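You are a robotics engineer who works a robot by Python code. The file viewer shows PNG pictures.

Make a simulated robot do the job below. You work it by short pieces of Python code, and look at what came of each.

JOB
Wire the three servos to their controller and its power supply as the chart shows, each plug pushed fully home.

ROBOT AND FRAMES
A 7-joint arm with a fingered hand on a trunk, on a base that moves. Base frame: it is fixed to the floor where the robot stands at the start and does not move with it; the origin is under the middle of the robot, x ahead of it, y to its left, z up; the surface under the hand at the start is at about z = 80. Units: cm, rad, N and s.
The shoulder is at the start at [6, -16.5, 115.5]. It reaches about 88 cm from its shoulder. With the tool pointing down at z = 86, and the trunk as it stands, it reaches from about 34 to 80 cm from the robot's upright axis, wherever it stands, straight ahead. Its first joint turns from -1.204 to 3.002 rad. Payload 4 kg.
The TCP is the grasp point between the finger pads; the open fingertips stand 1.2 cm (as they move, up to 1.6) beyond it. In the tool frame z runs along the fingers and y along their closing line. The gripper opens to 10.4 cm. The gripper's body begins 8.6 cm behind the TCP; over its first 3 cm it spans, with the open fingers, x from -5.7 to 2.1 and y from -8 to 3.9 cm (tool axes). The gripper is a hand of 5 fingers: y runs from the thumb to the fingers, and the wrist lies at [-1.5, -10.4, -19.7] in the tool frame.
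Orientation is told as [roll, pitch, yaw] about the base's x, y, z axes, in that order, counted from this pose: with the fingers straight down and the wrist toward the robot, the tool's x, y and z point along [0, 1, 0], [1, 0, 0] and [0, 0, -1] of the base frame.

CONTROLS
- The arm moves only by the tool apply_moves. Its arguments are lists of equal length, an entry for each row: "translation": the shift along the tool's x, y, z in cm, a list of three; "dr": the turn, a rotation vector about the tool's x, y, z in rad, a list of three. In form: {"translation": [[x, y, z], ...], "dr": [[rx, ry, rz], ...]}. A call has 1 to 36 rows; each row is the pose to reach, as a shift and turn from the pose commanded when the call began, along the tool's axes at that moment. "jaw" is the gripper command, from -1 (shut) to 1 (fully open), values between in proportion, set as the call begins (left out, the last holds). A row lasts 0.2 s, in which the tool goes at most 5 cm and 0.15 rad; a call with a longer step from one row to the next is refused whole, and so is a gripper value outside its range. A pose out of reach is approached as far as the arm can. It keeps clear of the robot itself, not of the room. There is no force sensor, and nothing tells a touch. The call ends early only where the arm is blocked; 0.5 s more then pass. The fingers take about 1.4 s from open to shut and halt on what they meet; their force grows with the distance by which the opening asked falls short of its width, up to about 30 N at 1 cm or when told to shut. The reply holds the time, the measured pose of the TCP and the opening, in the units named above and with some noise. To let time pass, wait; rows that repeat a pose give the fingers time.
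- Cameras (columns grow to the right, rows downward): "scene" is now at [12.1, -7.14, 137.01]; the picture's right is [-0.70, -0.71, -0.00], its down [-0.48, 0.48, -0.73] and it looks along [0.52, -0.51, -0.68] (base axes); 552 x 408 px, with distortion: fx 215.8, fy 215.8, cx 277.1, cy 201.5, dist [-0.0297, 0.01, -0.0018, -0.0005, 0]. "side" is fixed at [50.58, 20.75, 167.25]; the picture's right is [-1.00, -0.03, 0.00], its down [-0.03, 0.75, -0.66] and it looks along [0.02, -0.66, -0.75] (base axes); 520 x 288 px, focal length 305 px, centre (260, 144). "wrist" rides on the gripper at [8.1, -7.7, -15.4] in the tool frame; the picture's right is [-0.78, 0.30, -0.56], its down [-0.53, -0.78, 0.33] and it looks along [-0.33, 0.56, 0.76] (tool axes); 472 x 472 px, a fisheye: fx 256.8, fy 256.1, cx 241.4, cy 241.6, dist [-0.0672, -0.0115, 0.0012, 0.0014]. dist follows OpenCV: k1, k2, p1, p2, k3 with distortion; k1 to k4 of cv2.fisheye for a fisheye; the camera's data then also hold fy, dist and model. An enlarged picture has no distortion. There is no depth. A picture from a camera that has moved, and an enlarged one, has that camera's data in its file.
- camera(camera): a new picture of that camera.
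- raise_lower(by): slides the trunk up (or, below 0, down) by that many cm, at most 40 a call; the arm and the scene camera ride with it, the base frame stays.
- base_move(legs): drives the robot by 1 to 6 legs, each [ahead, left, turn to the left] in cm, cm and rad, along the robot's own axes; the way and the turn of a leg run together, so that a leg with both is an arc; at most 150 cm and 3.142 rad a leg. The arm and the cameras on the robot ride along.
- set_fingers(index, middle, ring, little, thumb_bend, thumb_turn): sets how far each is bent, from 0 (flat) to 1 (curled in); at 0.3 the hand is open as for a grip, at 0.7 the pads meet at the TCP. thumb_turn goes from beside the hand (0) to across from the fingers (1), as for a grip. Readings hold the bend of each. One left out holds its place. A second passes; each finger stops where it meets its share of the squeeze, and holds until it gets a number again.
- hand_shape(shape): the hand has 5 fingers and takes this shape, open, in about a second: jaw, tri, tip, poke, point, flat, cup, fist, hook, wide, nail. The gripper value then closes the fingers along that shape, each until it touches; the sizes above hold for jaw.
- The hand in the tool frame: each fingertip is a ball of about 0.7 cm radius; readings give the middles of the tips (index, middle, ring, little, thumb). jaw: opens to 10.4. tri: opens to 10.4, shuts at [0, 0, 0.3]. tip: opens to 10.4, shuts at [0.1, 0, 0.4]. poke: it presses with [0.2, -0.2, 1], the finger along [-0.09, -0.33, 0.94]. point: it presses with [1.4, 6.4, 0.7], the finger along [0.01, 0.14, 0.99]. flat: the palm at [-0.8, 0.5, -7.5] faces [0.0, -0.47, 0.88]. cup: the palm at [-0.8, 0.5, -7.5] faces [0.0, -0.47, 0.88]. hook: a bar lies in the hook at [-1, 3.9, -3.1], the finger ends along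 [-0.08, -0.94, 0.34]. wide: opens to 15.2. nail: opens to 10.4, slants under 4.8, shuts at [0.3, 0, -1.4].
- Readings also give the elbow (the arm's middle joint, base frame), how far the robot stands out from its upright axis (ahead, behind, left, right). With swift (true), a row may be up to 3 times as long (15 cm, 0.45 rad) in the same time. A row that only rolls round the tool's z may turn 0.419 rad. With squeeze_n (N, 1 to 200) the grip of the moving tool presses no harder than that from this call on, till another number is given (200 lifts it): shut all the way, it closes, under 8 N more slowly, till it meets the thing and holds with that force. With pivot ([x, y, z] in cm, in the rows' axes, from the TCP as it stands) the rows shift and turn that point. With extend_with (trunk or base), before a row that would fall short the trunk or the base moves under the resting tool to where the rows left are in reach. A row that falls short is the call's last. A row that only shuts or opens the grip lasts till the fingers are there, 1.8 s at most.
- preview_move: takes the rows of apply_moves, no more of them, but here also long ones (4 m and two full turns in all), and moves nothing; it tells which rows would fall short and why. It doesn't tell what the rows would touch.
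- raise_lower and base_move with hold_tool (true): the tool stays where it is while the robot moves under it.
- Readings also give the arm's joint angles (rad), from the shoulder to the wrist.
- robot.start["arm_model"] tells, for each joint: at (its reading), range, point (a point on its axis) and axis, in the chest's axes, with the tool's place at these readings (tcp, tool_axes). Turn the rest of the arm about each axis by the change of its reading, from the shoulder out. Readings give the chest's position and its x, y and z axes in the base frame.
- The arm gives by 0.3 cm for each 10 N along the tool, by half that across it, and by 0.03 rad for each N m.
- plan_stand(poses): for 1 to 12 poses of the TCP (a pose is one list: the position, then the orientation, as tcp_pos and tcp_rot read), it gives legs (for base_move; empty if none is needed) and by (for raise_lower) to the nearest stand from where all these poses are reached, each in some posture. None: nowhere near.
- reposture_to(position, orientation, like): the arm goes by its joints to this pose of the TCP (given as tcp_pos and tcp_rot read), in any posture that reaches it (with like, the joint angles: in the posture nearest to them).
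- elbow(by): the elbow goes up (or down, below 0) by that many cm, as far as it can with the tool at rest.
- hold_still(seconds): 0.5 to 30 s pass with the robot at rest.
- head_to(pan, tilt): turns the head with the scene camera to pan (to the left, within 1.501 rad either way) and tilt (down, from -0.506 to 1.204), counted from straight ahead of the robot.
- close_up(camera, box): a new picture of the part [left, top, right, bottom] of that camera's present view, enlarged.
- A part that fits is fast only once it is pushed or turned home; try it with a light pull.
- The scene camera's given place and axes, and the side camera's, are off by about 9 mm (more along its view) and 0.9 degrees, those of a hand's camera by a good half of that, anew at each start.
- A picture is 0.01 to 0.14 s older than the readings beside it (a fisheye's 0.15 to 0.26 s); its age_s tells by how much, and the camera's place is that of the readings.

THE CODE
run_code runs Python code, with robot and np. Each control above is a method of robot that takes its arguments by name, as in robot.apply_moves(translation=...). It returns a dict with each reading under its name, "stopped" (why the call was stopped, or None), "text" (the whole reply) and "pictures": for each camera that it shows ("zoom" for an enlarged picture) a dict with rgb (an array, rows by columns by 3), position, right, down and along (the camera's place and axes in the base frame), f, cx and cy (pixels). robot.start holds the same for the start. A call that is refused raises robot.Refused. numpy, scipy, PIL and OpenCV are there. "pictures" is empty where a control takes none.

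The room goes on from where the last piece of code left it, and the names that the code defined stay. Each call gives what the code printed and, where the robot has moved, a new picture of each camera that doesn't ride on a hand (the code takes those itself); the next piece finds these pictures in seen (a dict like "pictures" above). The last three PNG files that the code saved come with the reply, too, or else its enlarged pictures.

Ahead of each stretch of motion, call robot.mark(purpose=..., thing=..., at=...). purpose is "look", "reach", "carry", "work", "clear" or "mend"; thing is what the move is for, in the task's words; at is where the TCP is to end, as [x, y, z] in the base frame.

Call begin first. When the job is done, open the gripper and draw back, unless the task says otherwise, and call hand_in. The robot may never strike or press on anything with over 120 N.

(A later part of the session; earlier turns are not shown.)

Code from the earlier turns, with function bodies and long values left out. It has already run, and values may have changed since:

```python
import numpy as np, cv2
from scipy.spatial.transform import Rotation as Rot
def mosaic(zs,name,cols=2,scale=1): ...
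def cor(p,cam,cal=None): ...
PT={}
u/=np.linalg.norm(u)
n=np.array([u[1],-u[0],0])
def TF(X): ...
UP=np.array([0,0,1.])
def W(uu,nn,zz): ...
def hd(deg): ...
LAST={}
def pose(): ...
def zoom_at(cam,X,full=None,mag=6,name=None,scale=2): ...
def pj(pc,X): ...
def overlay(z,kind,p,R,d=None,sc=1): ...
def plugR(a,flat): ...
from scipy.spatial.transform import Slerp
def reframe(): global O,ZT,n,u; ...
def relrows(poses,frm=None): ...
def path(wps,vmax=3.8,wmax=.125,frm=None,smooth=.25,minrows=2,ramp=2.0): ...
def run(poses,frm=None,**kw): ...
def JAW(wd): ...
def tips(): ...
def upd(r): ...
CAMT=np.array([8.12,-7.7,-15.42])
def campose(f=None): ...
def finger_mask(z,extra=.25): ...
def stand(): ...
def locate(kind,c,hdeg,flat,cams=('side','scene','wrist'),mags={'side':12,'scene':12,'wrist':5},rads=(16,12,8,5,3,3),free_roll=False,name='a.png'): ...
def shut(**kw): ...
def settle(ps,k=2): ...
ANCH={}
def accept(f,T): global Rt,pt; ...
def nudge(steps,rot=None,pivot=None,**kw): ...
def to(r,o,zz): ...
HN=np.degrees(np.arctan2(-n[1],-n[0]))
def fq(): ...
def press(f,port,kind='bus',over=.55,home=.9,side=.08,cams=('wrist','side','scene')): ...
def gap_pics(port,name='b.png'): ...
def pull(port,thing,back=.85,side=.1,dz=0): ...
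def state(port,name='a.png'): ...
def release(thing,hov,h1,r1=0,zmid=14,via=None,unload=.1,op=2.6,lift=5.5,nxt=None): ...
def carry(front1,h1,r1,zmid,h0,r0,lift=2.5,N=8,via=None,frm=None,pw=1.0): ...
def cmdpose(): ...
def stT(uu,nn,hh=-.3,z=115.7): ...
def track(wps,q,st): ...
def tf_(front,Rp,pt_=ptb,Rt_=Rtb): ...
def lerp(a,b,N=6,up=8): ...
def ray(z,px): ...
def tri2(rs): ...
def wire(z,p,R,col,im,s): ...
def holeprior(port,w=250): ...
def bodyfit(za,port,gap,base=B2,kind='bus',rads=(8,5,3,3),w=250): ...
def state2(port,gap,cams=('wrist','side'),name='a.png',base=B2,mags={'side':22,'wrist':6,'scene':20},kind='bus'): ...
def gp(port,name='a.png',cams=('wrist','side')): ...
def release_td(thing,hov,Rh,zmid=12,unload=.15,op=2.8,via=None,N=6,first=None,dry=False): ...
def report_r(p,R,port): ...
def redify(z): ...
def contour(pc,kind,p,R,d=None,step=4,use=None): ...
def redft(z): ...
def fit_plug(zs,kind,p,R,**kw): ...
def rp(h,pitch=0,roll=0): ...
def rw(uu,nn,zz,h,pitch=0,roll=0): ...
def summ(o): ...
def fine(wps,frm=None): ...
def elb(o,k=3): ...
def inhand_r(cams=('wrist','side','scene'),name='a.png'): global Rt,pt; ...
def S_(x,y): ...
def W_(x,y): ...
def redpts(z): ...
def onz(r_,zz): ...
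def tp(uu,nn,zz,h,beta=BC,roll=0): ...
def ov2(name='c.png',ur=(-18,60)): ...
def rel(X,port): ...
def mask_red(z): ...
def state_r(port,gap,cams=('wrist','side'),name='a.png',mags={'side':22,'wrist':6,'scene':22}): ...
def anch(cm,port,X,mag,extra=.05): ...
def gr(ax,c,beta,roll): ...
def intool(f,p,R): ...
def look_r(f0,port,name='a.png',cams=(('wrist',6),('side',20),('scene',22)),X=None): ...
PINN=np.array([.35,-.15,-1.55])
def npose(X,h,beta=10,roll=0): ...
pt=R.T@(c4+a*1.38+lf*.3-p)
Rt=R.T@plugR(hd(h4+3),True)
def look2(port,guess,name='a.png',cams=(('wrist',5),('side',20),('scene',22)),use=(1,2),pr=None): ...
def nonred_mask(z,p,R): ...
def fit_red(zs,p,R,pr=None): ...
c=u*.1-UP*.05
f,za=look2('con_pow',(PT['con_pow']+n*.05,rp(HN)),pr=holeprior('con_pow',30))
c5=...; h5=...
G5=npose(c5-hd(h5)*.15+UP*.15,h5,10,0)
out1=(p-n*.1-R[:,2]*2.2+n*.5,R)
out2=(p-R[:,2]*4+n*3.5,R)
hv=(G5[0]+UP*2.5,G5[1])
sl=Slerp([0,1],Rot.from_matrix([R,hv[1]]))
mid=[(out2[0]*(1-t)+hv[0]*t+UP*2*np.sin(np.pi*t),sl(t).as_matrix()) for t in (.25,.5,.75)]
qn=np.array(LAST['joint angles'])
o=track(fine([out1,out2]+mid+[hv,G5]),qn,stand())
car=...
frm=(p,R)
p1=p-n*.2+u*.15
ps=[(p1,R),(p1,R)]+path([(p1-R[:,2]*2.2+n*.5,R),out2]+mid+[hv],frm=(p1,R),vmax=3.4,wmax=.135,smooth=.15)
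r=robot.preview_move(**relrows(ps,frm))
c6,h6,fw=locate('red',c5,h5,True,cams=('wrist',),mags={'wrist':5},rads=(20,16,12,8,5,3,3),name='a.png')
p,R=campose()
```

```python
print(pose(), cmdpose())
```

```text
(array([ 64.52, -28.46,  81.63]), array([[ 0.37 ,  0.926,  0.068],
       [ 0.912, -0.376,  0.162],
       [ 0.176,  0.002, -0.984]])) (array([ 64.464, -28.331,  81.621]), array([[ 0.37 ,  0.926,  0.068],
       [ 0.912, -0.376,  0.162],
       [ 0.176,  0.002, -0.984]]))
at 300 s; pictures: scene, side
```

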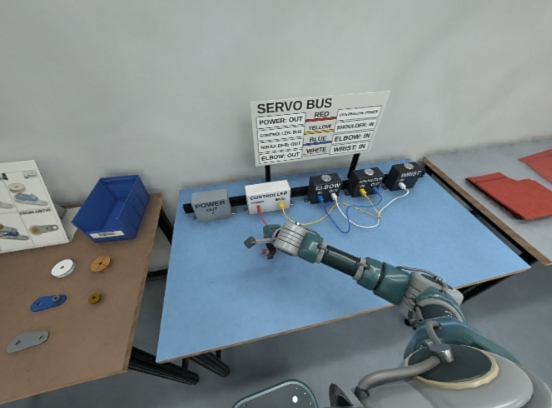

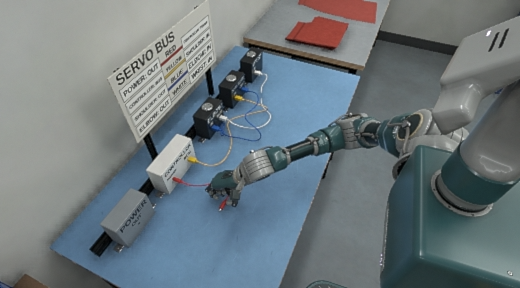

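```python
print(c6,h6,PINN)
zs=[zoom_at(c,c6,mag=m) for c,m in (('wrist',3.6),('side',12),('scene',12))]
mosaic([z['rgb'] for z in zs],'a.png',3,1.15)
```

```text
[ 64.336 -27.894  80.623] 67.79888220002326 [ 0.35 -0.15 -1.55]
a.png tile 552 472
at 300 s; pictures: a.png
```

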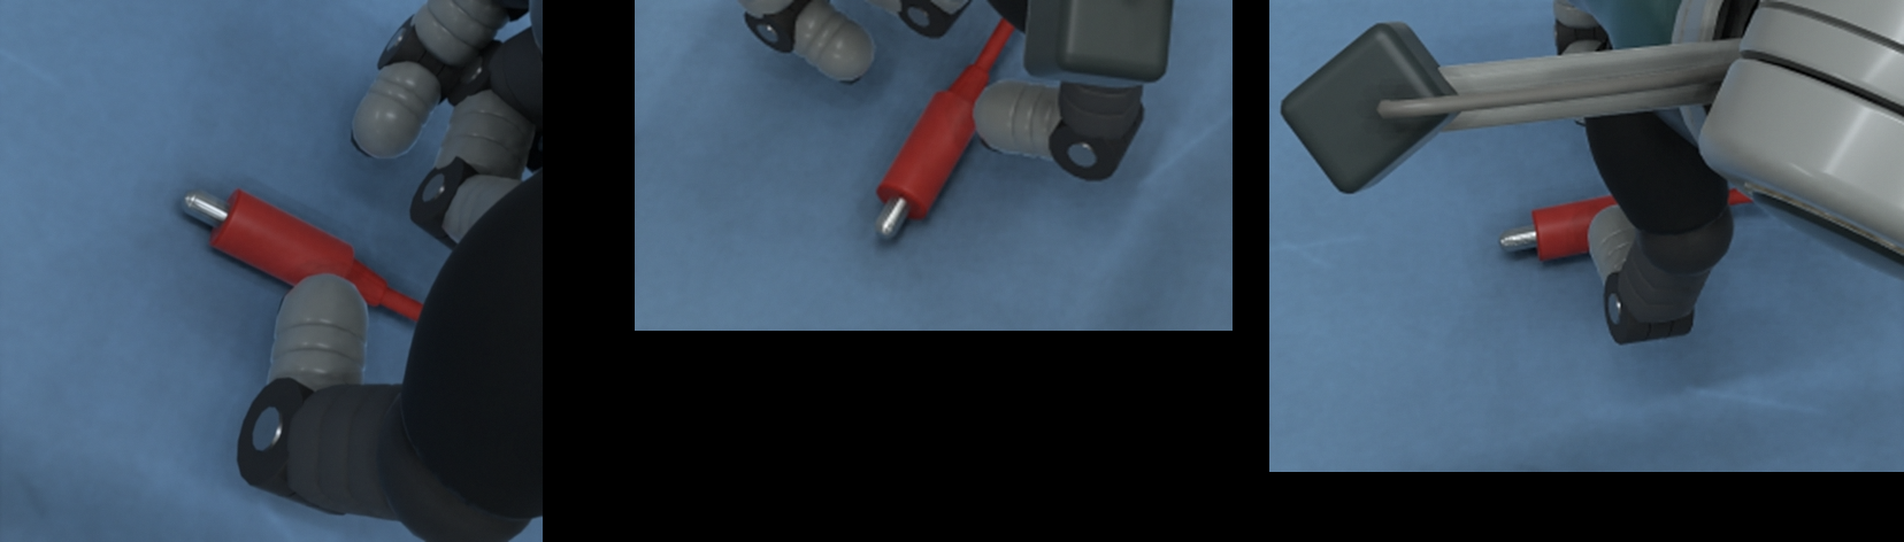

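```python
a6=hd(h6); l6=np.cross(UP,a6)
def reltips():
    T=tips()-c6
    return np.round([[t@a6,t@l6,t[2]] for t in T],2)
print(reltips())
d=a6*.3+l6*.07
robot.mark(purpose='reach',thing='red plug',at=list(map(float,pose()[0]+d-UP*2.4)))
nudge([d*.6-UP*.7,d-UP*1.5,d-UP*2.1,d-UP*2.4,d-UP*2.4],jaw=JAW(2.6))
print(reltips(), cmdpose()[0]-pose()[0])
zs=[zoom_at(c,c6,mag=m) for c,m in (('wrist',4.5),('side',14),('scene',14))]
mosaic([z['rgb'] for z in zs],'a.png',3,1.15)
```

```text
[[-0.59 -2.46  2.45]
 [-2.16 -0.05  5.45]
 [-3.9   0.27  6.14]
 [-5.12  0.52  6.45]
 [-0.44  1.81  2.45]]
err [-0.019  0.016 -0.01 ] [ 0.043  0.106 -0.115]
t 300.9 tcp [ 64.55 -28.14  79.22] TF [17.07  18.098 -0.772] rpy [0.177, 0.0, -0.388] w 2.64 q [0.405, 0.702, -0.831, 1.834, 0.321, -1.073, 1.049]
[[-0.28 -2.37  0.04]
 [-1.86  0.04  3.04]
 [-3.66  0.42  3.52]
 [-4.85  0.52  4.04]
 [-0.15  1.72  0.11]] [0.021 0.068 0.009]
a.png tile 552 472
at 301 s; pictures: scene, side, a.png
```

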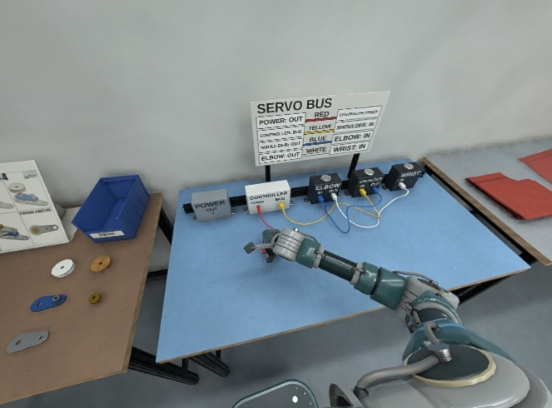

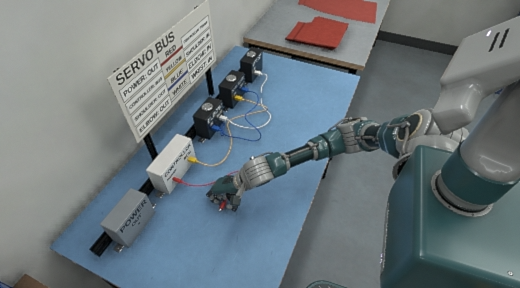

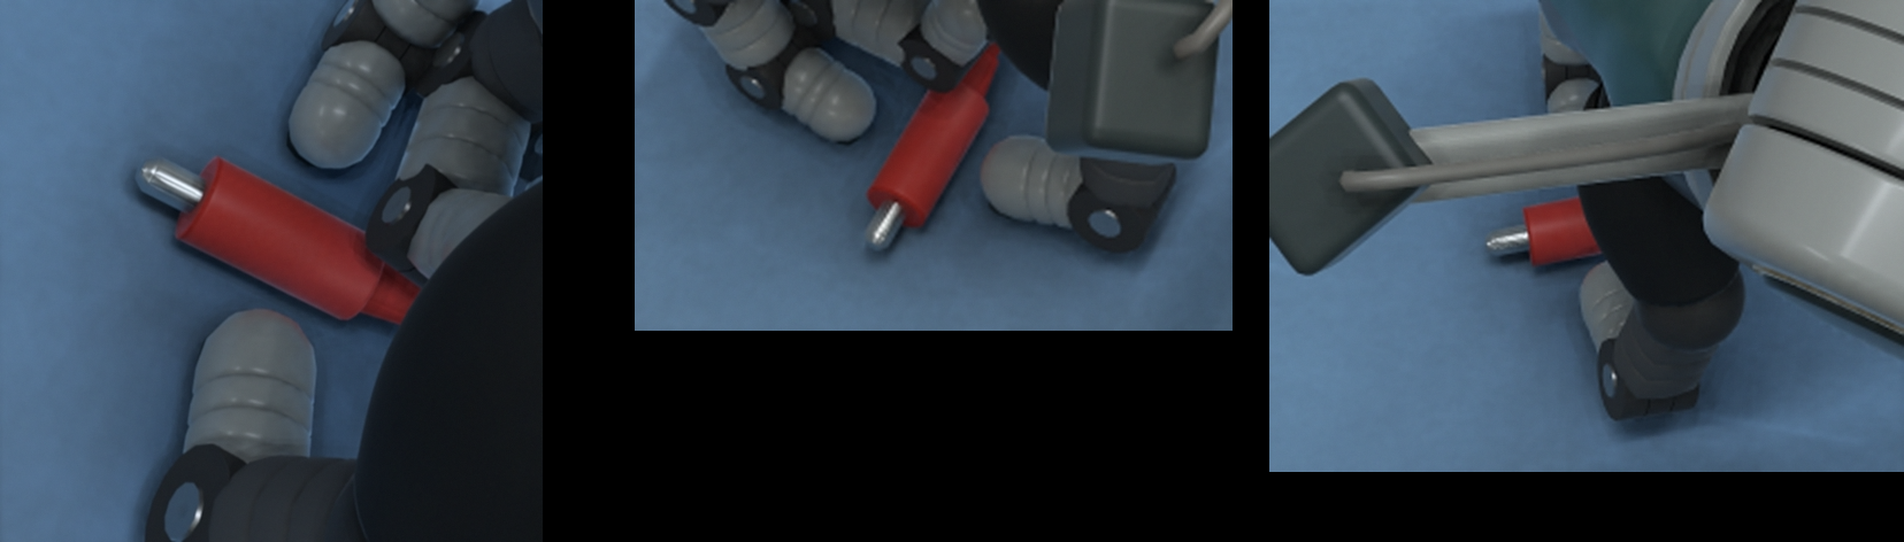

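```python
p,R=campose(); T=np.array(LAST['fingertips'])@R.T+p-c6
print(np.round([[t@a6,t@l6,t[2]] for t in T],2), p, pose()[0], cmdpose()[0])
c7,h7,f7=locate('red',c6,h6,True,cams=('side','wrist'),mags={'side':14,'wrist':4.5})
print(intool(f7,p,R))
```

```text
[[-0.31 -2.36  0.16]
 [-1.89  0.05  3.16]
 [-3.69  0.42  3.64]
 [-4.88  0.52  4.17]
 [-0.19  1.73  0.23]] [ 64.523 -28.165  79.342] [ 64.55 -28.14  79.22] [ 64.571 -28.072  79.229]
centre [ 64.54  -27.991  80.733] TF [16.936 18.164  0.741] heading 67.8 pitch -0.1 roll 0.1 rms 0.55 150
a.png tile 520 472
(array([[-1.68 ,  2.132,  0.047],
       [-1.557, -1.959,  0.121]]), array([ 1.767, -0.049, -1.094]), array([0.984, 0.001, 0.178]))
at 301 s; pictures: scene, side, a.png
```

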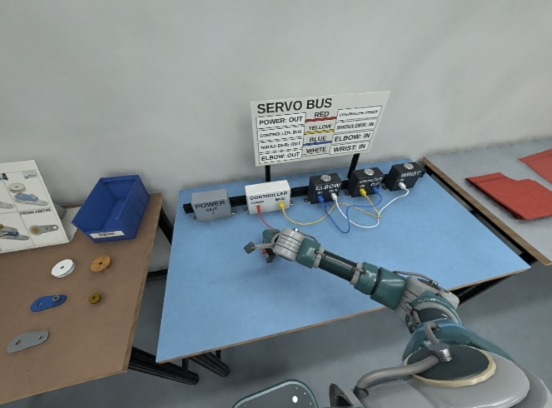

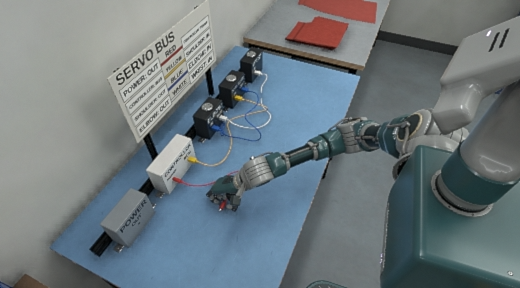

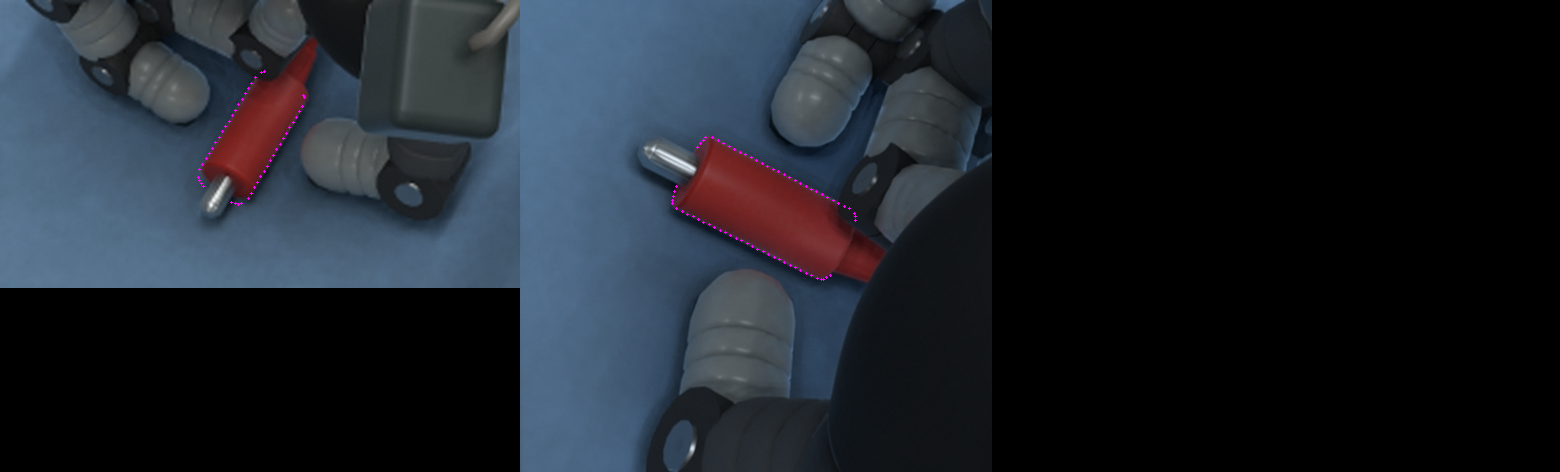

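```python
shut(squeeze_n=6)
p,R=campose(); z=finger_mask(zoom_at('wrist',c7,mag=6),.05)
fw=fit_plug([z],'red',f7['p'],f7['R'],prior=lambda pp,RR:[RR[2,1]*50]+list((pp-f7['p'])*2),rads=(20,14,10,6,4,3,3),multi=(0,)); print(intool(fw,p,R),fw['rms'],fw['n'])
print(cmdpose()[0]-pose()[0])
mosaic([overlay(z,'red',fw['p'],fw['R']),zoom_at('side',c7,mag=16)['rgb']],'a.png',2,1.4)
```

```text
t 301.6 tcp [ 64.56 -28.11  79.22] TF [17.038 18.1   -0.772] rpy [0.177, 0.0, -0.388] w 1.59 q [0.405, 0.702, -0.831, 1.834, 0.321, -1.073, 1.049]
[[0.33, 1.34, -1.39], [-0.9, -0.33, -4.67], [-2.59, -0.71, -5.46], [-3.67, -0.81, -6.19], [0.19, -1.48, -1.53]] [0.73, 0.93, 0.95, 0.96, 0.5, 1.0]
(array([[-1.397,  1.281,  0.124],
       [-1.558, -1.539,  0.238]]), array([ 1.684,  0.058, -1.024]), array([ 0.985, -0.   ,  0.174])) 0.19834647998939028 66
[-0.021  0.037  0.006]
a.png tile 520 472
at 302 s; pictures: scene, side, a.png
```

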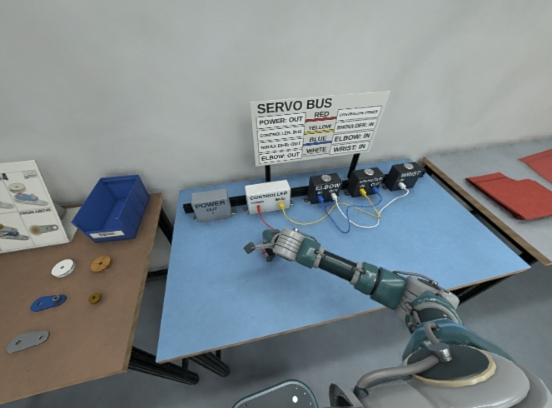

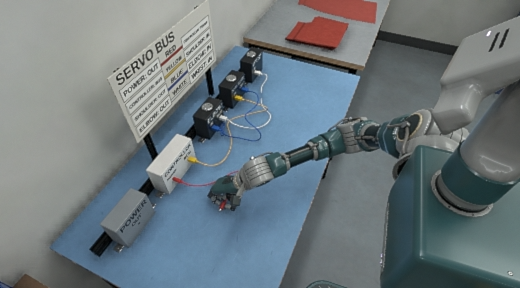

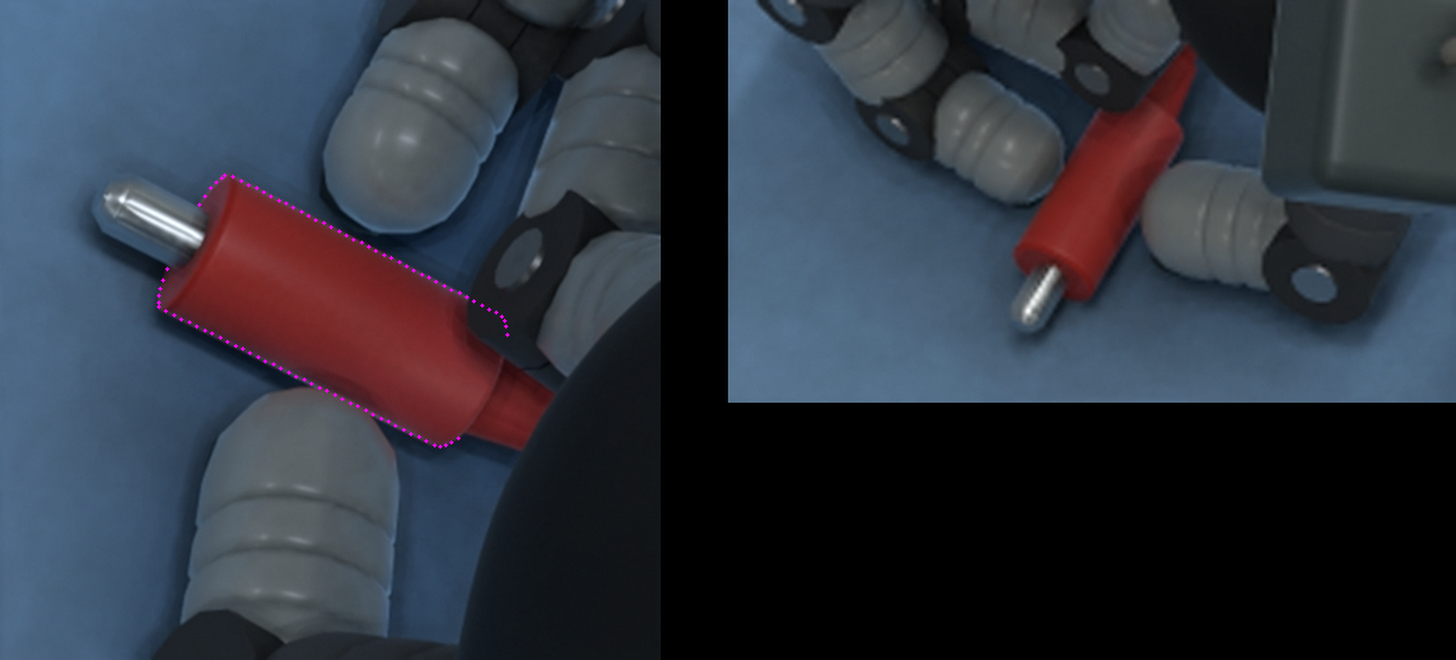

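```python
r=upd(robot.camera(camera='wrist')); print(r['text'][:900])
p,R=campose(); z=finger_mask(zoom_at('wrist',c7,mag=6),.05)
fw=fit_plug([z],'red',f7['p'],f7['R'],prior=lambda pp,RR:[RR[2,1]*50]+list((pp-f7['p'])*2),rads=(20,14,10,6,4,3,3),multi=(0,)); print(intool(fw,p,R),fw['rms'],fw['n'])
mosaic([overlay(z,'red',fw['p'],fw['R']),zoom_at('side',c7,mag=16)['rgb']],'a.png',2,1.4)
```

```text
taken
(array([[-1.396,  1.274,  0.137],
       [-1.55 , -1.546,  0.251]]), array([ 1.679,  0.062, -1.017]), array([ 0.985, -0.003,  0.171])) 0.21601451141938377 66
a.png tile 520 472
at 302 s; pictures: a.png
```

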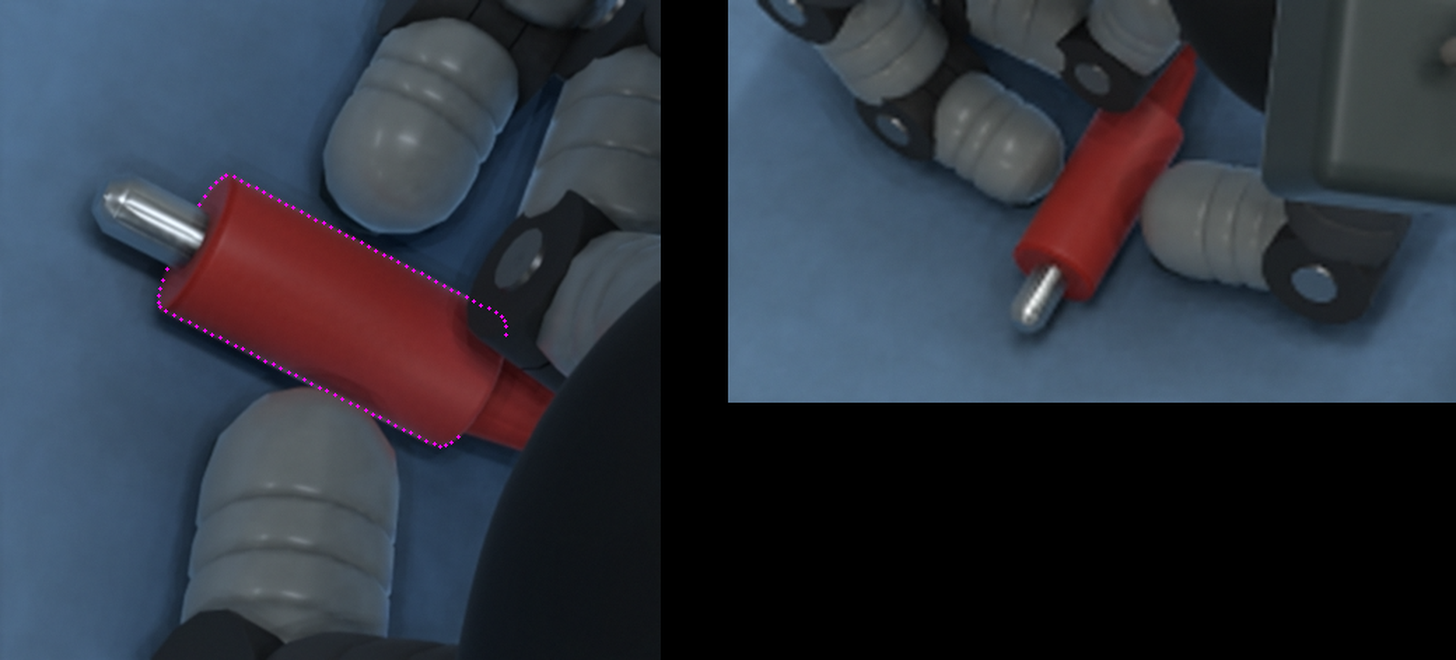

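```python
frm=cmdpose()
robot.mark(purpose='carry',thing='red plug',at=list(map(float,npose(W(0,7.2,4.7),HN-2,11,44)[0])))
run([(frm[0]+UP*h,frm[1]) for h in (.05,.1,.16,.25,.5,1.0)],frm=frm)
print(LAST['fingertips'])
p,R=campose(); z=finger_mask(zoom_at('wrist',c7+UP,mag=6),.05)
fw=fit_plug([z],'red',f7['p']+UP,f7['R'],prior=lambda pp,RR:[RR[2,1]*50]+list((pp-f7['p']-UP)*2),rads=(20,14,10,6,4,3,3),multi=(0,)); print(intool(fw,p,R),fw['rms'],fw['n'])
mosaic([overlay(z,'red',fw['p'],fw['R']),zoom_at('side',c7+UP,mag=16)['rgb']],'a.png',2,1.4)
```

```text
err [-0.129 -0.047  0.004] [0. 0. 0.]
t 303.2 tcp [ 64.41 -28.12  80.23] TF [17.104 18.236  0.238] rpy [0.177, 0.0, -0.388] w 0.88 q [0.412, 0.709, -0.824, 1.857, 0.333, -1.096, 1.049]
[[0.42, 1.0, -1.43], [-0.83, -0.27, -5.64], [-2.55, -0.61, -6.51], [-3.54, -0.61, -6.88], [0.25, -1.31, -1.53]]
(array([[-1.409,  1.022,  0.181],
       [-1.513, -1.293,  0.252]]), array([ 1.746, -0.071, -1.029]), array([ 0.986, -0.035,  0.162])) 0.3190136261964671 65
a.png tile 520 472
at 303 s; pictures: scene, side, a.png
```

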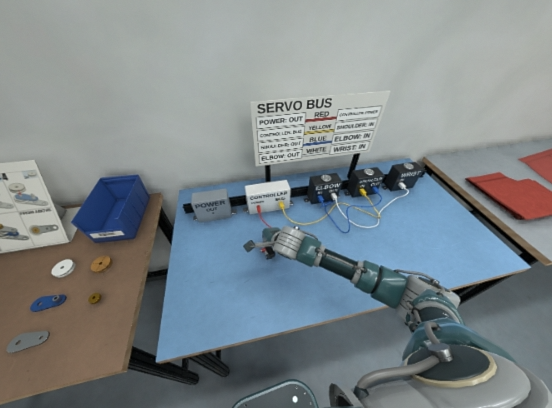

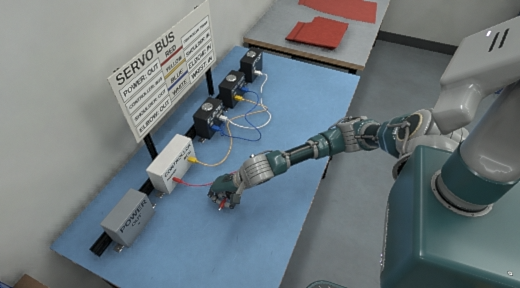

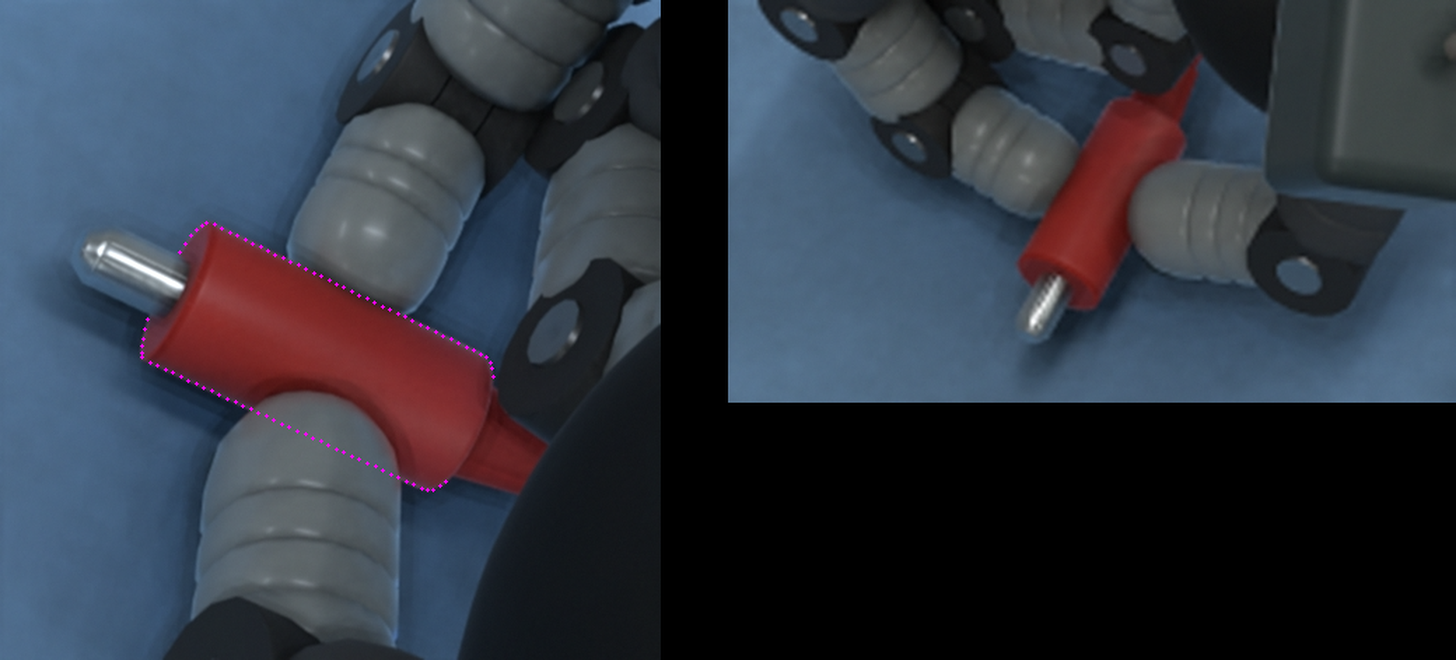

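```python
accept(fw,(p,R))
wps=[npose(W(10,16,4.5),45,10,10),npose(W(3,12,5),5,10,25),npose(W(0,7.2,4.7),HN-2,11,44)]
ps=path(wps,vmax=3.0,wmax=.12)
print(len(ps))
pv=robot.preview_move(**relrows(ps[:36],pose())); print(pv['text'][:400])
run(settle(ps,1))
port='pow_out'
p,R=campose()
f,T=look_r(dict(p=p+R@pt,R=R@Rt),port,cams=(('wrist',3.6),('side',14),('scene',14)),X=PT[port]+n*4)
```

```text
17
every row is in reach
fingertips at the last pose, as now bent (base frame): [[81.0, -17.1, 83.7], [78.4, -18.0, 87.5], [76.7, -17.3, 88.1], [75.6, -17.0, 88.3], [81.6, -15.6, 85.4]]
err [ 0.093  0.063 -0.095] [-0.102  0.045 -0.049]
t 306.9 tcp [ 81.56 -15.48  83.35] TF [-1.09   7.151  3.358] rpy [0.192, 0.766, -1.995] w 0.88 q [0.757, -0.028, -0.557, 1.094, 0.356, -1.576, 2.332]
wrist only: tips [[-1.43, 1.04, 0.15], [-1.52, -1.27, 0.22]] pt [ 1.748 -0.1   -1.013] axis [ 0.98  -0.041  0.194] 0.13 50
   wrist [-0.18 -0.13] 0.4   side [0.02 0.01] 0.66   scene [-0.09  0.17] 0.16
tip vs port: right 0.17 out 5.03 up 0.82 | yaw(left+) -4.4 pitch(up+) 10.8
  gap 5.96 0.85 69 tips [[-1.46, 1.35, -0.37], [-1.4, -0.97, -0.27]]
a.png tile 552 472
at 307 s; pictures: scene, side, a.png
```

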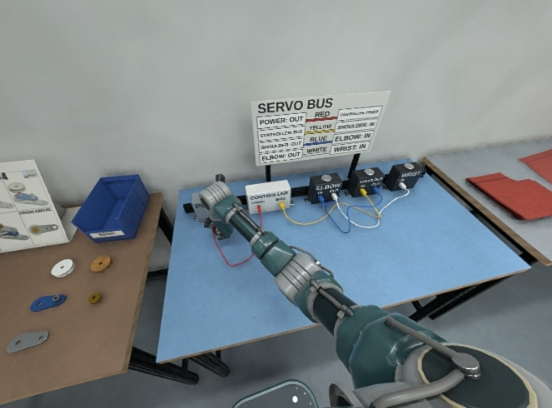

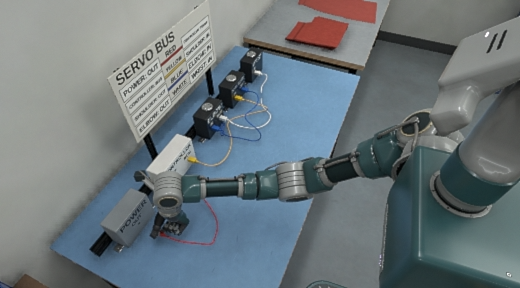

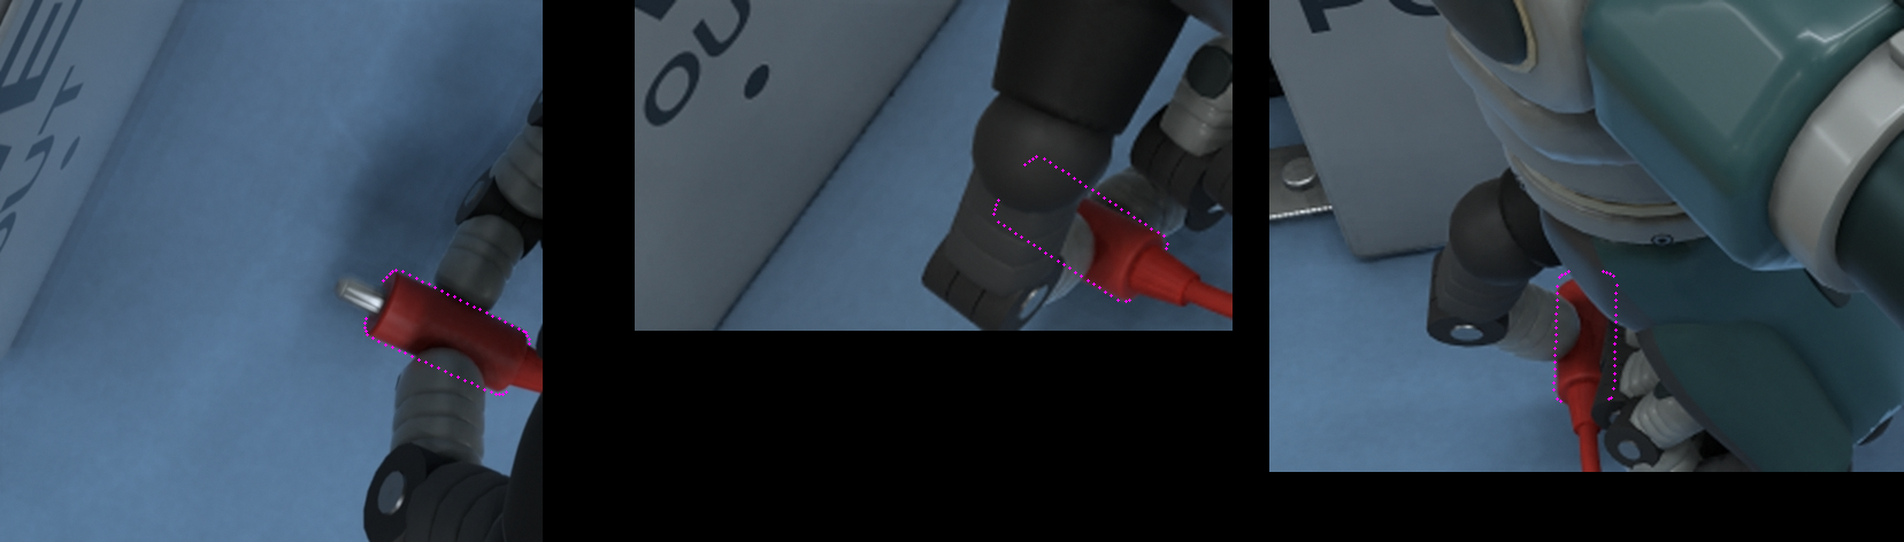

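```python
p,R=campose()
Xw=p+R@np.array([1.748,-0.1,-1.013]); Aw=R@np.array([0.98,-0.041,0.194])
print('kin front',TF(Xw),'axis',Aw@u,Aw@n,Aw[2]); print({k:TF(v) for k,v in PT.items()}); print(ANCH)
for cm in ('side','scene'):
    v=cor(seen[cm],cm); print(cm,TF(v['position']))
mosaic([z['rgb'] for z in za],'b.png',3,1.1)
```

```text
kin front [-0.133  5.803  4.389] axis 0.0019299140549034989 -0.9995418346685747 0.02508776951266061
{'BL': array([-15.781, -21.765,   0.002]), 'BR': array([103.677, -21.922,   0.   ]), 'FL': array([-15.88 ,  43.709,   0.   ]), 'FR': array([103.631,  43.78 ,   0.   ]), 'b1': array([ 4.674, 27.344,  1.596]), 'b2': array([ 6.424, 30.903,  1.593]), 'con_bolt': array([12.261, -2.923,  0.712]), 'con_bus': array([26.389, -0.003,  4.551]), 'con_pow': array([17.405, -0.003,  4.566]), 'el_bolt': array([38.604, -2.886,  0.721]), 'el_in': array([42.84 ,  0.006,  4.555]), 'el_out': array([48.814, -0.002,  4.551]), 'el_tab': array([37.764, -1.939,  0.175]), 'pow_bolt': array([-7.668, -2.854,  0.712]), 'pow_out': array([0.   , 0.   , 4.552]), 'pow_tabL': array([-8.581, -1.88 ,  0.17 ]), 'sh_bolt': array([57.514, -2.76 ,  0.725]), 'sh_in': array([61.772, -0.001,  4.55 ]), 'sh_out': array([67.745, -0.001,  4.555]), 'sh_tab': array([56.732, -1.93 ,  0.176]), 'thp': array([13.578, 42.749, 28.909]), 'w1': array([21.61 , 31.686,  1.588]), 'w2': array([24.69 , 34.189,  1.587]), 'wr_in': array([80.727,  0.   ,  4.548]), 'y1': array([47.155, 19.658,  1.59 ]), 'y2': array([49.324, 22.998,  1.601]), 'tI0': array([ 12.991,  89.51 , -79.591]), 'tT0': array([ 18.001,  87.432, -79.714]), 'wI0': array([45.46 , 16.077,  5.423]), 'wT0': array([48.552, 20.613,  5.528])}
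{('wrist', 'con_bus'): array([-0.152,  0.094]), ('side', 'con_bus'): array([-0.012, -0.024]), ('scene', 'con_bus'): array([-0.052, -0.016]), ('wrist', 'sh_in'): array([0.017, 0.012]), ('side', 'sh_in'): array([-0.037, -0.002]), ('scene', 'sh_in'): array([0.076, 0.025]), ('wrist', 'wr_in'): array([-0.214, -0.085]), ('side', 'wr_in'): array([-0.023, -0.049]), ('scene', 'wr_in'): array([0.061, 0.028]), ('wrist', 'el_in'): array([0.012, 0.05 ]), ('side', 'el_in'): array([-0.022, -0.002]), ('scene', 'el_in'): array([0.074, 0.025]), ('wrist', 'el_out'): array([-0.148, -0.163]), ('side', 'el_out'): array([-0.018,  0.003]), ('wrist', 'sh_out'): array([ 0.003, -0.111]), ('side', 'sh_out'): array([-0.012, -0.026]), ('scene', 'sh_out'): array([0.086, 0.009]), ('wrist', 'con_pow'): array([-0.003, -0.074]), ('side', 'con_pow'): array([ 0.023, -0.007]), ('scene', 'con_pow'): array([-0.033, -0.006]), ('wrist', 'pow_out'): array([-0.178, -0.133]), ('side', 'pow_out'): array([0.019, 0.008])}
side [-22.771  49.35   87.489]
scene [11.956 58.083 66.669]
b.png tile 552 472
at 307 s; pictures: b.png
```

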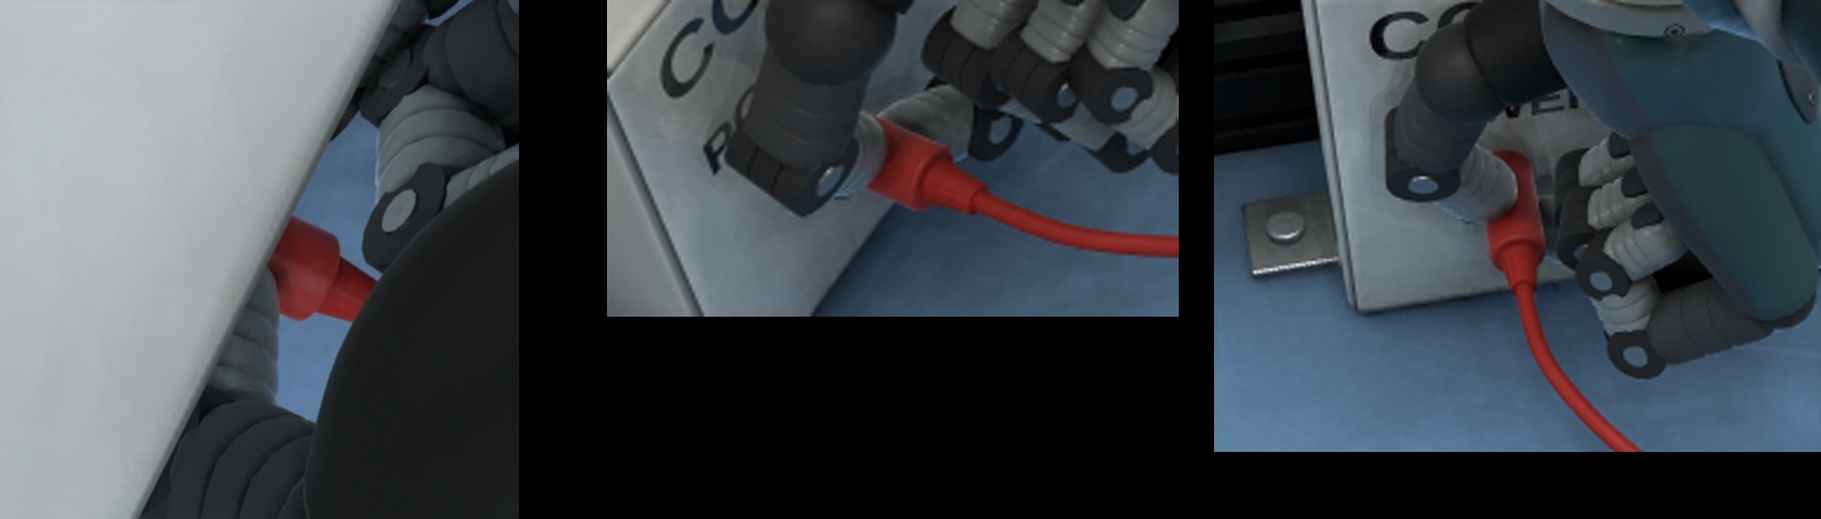

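```python
Xh=p+R@np.array([-1.5,2,-4])
zk=[zoom_at(c,Xh,mag=m) for c,m in (('side',8),('scene',9))]
zk.append(zoom_at('wrist',p+R@np.array([-.5,2.5,-3]),mag=2.6))
mosaic([z['rgb'] for z in zk],'b.png',3,1.15)
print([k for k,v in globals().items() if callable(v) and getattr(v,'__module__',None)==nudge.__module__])
```

```text
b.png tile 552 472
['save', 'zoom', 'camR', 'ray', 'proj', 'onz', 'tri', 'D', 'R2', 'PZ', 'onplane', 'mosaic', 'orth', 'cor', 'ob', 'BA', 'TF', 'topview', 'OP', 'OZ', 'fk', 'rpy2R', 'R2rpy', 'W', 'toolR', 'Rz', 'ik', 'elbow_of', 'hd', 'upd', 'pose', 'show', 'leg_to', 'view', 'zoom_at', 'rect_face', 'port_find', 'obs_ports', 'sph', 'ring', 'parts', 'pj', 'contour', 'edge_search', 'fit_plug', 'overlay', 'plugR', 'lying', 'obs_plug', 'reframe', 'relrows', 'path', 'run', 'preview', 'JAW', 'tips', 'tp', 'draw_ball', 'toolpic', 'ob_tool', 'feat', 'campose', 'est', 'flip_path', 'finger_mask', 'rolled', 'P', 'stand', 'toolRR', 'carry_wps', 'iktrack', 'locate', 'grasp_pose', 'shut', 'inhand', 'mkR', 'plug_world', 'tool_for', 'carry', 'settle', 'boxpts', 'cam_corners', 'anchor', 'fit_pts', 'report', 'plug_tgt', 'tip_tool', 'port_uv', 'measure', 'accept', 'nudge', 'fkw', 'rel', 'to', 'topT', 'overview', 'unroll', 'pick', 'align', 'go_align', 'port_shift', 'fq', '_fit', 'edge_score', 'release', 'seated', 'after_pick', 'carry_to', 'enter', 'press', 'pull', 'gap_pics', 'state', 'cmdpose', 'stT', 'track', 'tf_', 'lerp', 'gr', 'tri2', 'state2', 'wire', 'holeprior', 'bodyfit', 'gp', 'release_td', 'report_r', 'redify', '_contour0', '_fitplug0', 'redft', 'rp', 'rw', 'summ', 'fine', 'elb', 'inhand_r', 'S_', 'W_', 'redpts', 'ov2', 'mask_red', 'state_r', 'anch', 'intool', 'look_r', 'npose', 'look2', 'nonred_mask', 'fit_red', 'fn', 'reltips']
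at 307 s; pictures: b.png
```

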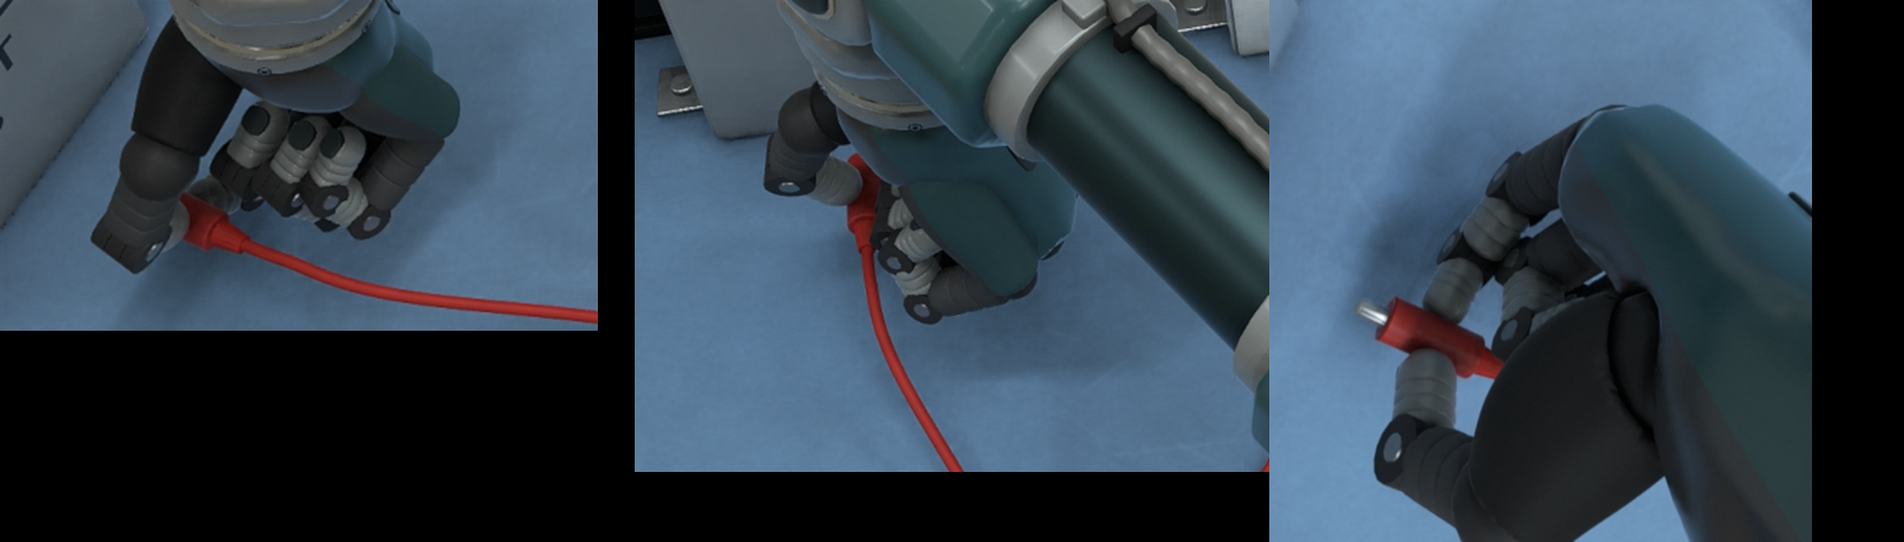

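```python
def ry(z,x,y):
    pc=cor(z,z['cam']); d=pc['right']*(x-pc['cx'])/pc['f']+pc['down']*(y-pc['cy'])/pc['f']+pc['along']; return np.array(pc['position']),d/np.linalg.norm(d)
def tr(rs):
    A=sum(np.eye(3)-np.outer(d,d) for o,d in rs); b=sum((np.eye(3)-np.outer(d,d))@o for o,d in rs); return np.linalg.solve(A,b)
K=[]
X=tr([ry(zk[0],323.5,193),ry(zk[1],249.6,268.7)]); K.append(R.T@(X-p)); print('little PIP',TF(X),K[-1])
for nm,(x,y) in (('idx PIP',(197.7,154)),('idx DIP',(154,215))):
    o,d=ry(zk[2],x,y); ot=R.T@(o-p); dt=R.T@d; t=(1.35-ot[0])/dt[0]; k=ot+dt*t; K.append(k); print(nm,k,TF(p+R@k))
for rl in (44,52,56,60):
    pp,RR=npose(W(0,2.5,4.55),HN-1,10,rl)
    print(rl,[round(TF(pp+RR@k)[2]-.9,2) for k in K],'cam',TF(pp+RR@CAMT))
    ps=path([(pp,RR)],vmax=1.0); print(robot.preview_move(**relrows(ps,pose()))['text'][:200].split('\n')[0])
print([j['range'] for j in robot.start['arm_model']['joints']] if 'joints' in robot.start['arm_model'] else robot.start['arm_model'].keys())
```

```text
little PIP [ 1.885 13.316  5.697] [-5.077  0.632 -4.9  ]
idx PIP [ 1.35  3.91 -3.78] [4.552 6.882 3.508]
idx DIP [ 1.35   2.069 -2.293] [2.225 6.519 3.735]
44 [np.float64(4.8), np.float64(2.53), np.float64(2.76)] cam [ 5.086 -2.655 20.591]
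every row is in reach
52 [np.float64(4.48), np.float64(1.91), np.float64(2.46)] cam [ 7.269 -2.617 19.74 ]
every row is in reach
56 [np.float64(4.32), np.float64(1.61), np.float64(2.32)] cam [ 8.311 -2.599 19.202]
every row is in reach
60 [np.float64(4.15), np.float64(1.32), np.float64(2.18)] cam [ 9.313 -2.582 18.593]
every row is in reach
dict_keys(['at', 'range', 'point', 'axis', 'slides', 'tcp', 'tool_axes'])
at 307 s; pictures: scene, side
```

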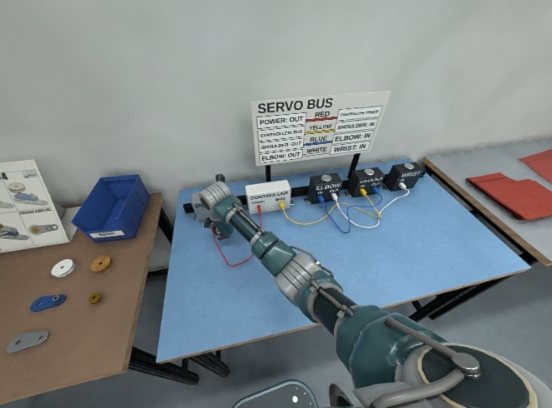

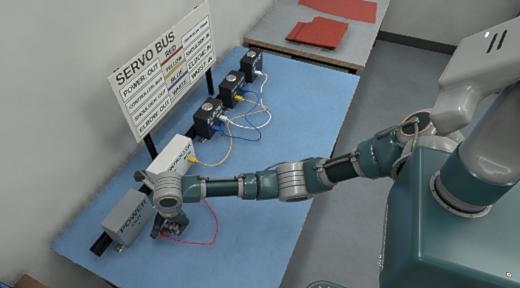

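```python
p,R=campose()
zw=finger_mask(zoom_at('wrist',p+R@np.array([1.0,-.1,-1.1]),mag=6.5),.05)
fw=fit_plug([zw],'red',p+R@pt,R@Rt,prior=lambda pp,RR:[RR[2,1]*50]+list((pp-p-R@pt)*2),rads=(20,14,10,6,4,3,3),multi=(0,)); print(intool(fw,p,R),fw['rms'],fw['n'])
report_r(fw['p'],fw['R'],port)
Xc=fw['p']-fw['R'][:,0]*2.2
zs=[dict(zoom_at(c,Xc,mag=m)) for c,m in (('side',20),('scene',22))]
import cv2
def axline(z,f,img):
    pc=cor(z,z['cam']); q=pj(pc,np.array([f['p']+f['R'][:,0]*t for t in (.95,0,-2.76,-4.0,-5)]))
    img=np.ascontiguousarray(np.array(img))
    for a in q: cv2.circle(img,(int(round(a[0])),int(round(a[1]))),2,(0,255,0),-1)
    return img
mosaic([axline(z,fw,overlay(z,'red',fw['p'],fw['R'])) for z in [zw]+zs],'a.png',3,1.15)
```

```text
(array([[-1.421,  1.029,  0.186],
       [-1.48 , -1.288,  0.256]]), array([ 1.735, -0.104, -1.024]), array([ 0.985, -0.054,  0.163])) 0.30840767885174447 70
tip vs port: right -0.12 out 4.87 up -0.10 | yaw(left+) -0.8 pitch(up+) 3.2
a.png tile 552 472
at 307 s; pictures: a.png
```

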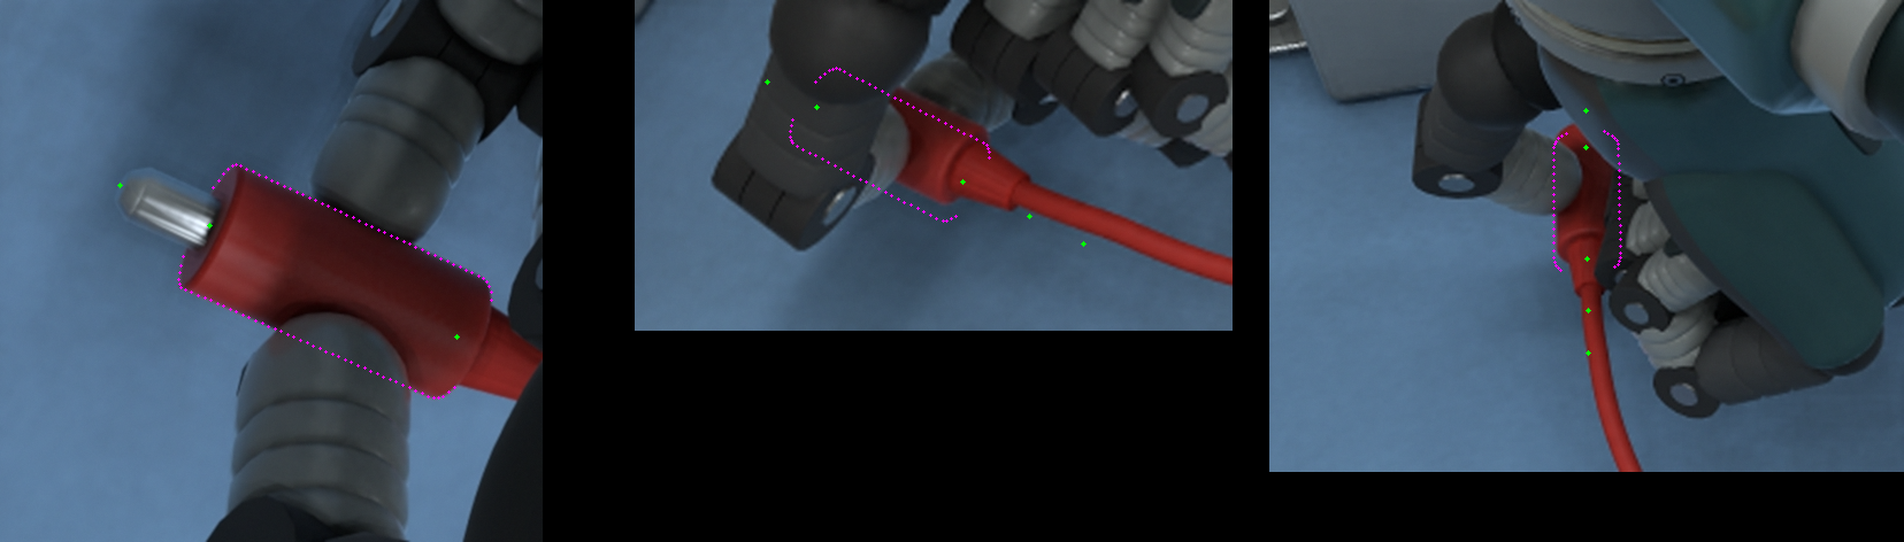

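```python
for z in zs:
    pc=cor(z,z['cam']); sc=pc['f']/((PT[port]-pc['position'])@pc['along']); sh=ANCH.get((z['cam'],port),ANCH[z['cam'],'con_pow'])*sc; z['cx']+=sh[0]; z['cy']+=sh[1]; z['mask']=None
f=fit_red(zs,fw['p']+UP*.45+u*.15,fw['R'],pr=lambda pp,RR:list((RR[:,0]-fw['R'][:,0])*30)); report_r(f['p'],f['R'],port); print(f['rms'],f['n'],f['sd'], (f['p']-fw['p'])@np.stack([u,n,UP],1))
mosaic([axline(z,f,overlay(z,'red',f['p'],f['R'])) for z in zs],'a.png',2,1.5)
```

```text
tip vs port: right -0.03 out 4.82 up 0.03 | yaw(left+) -0.1 pitch(up+) 0.4
0.4252395694650696 46 [0.013 0.022 0.039 0.019 0.018 0.009] [ 0.102 -0.047  0.179]
a.png tile 552 411
at 307 s; pictures: a.png
```

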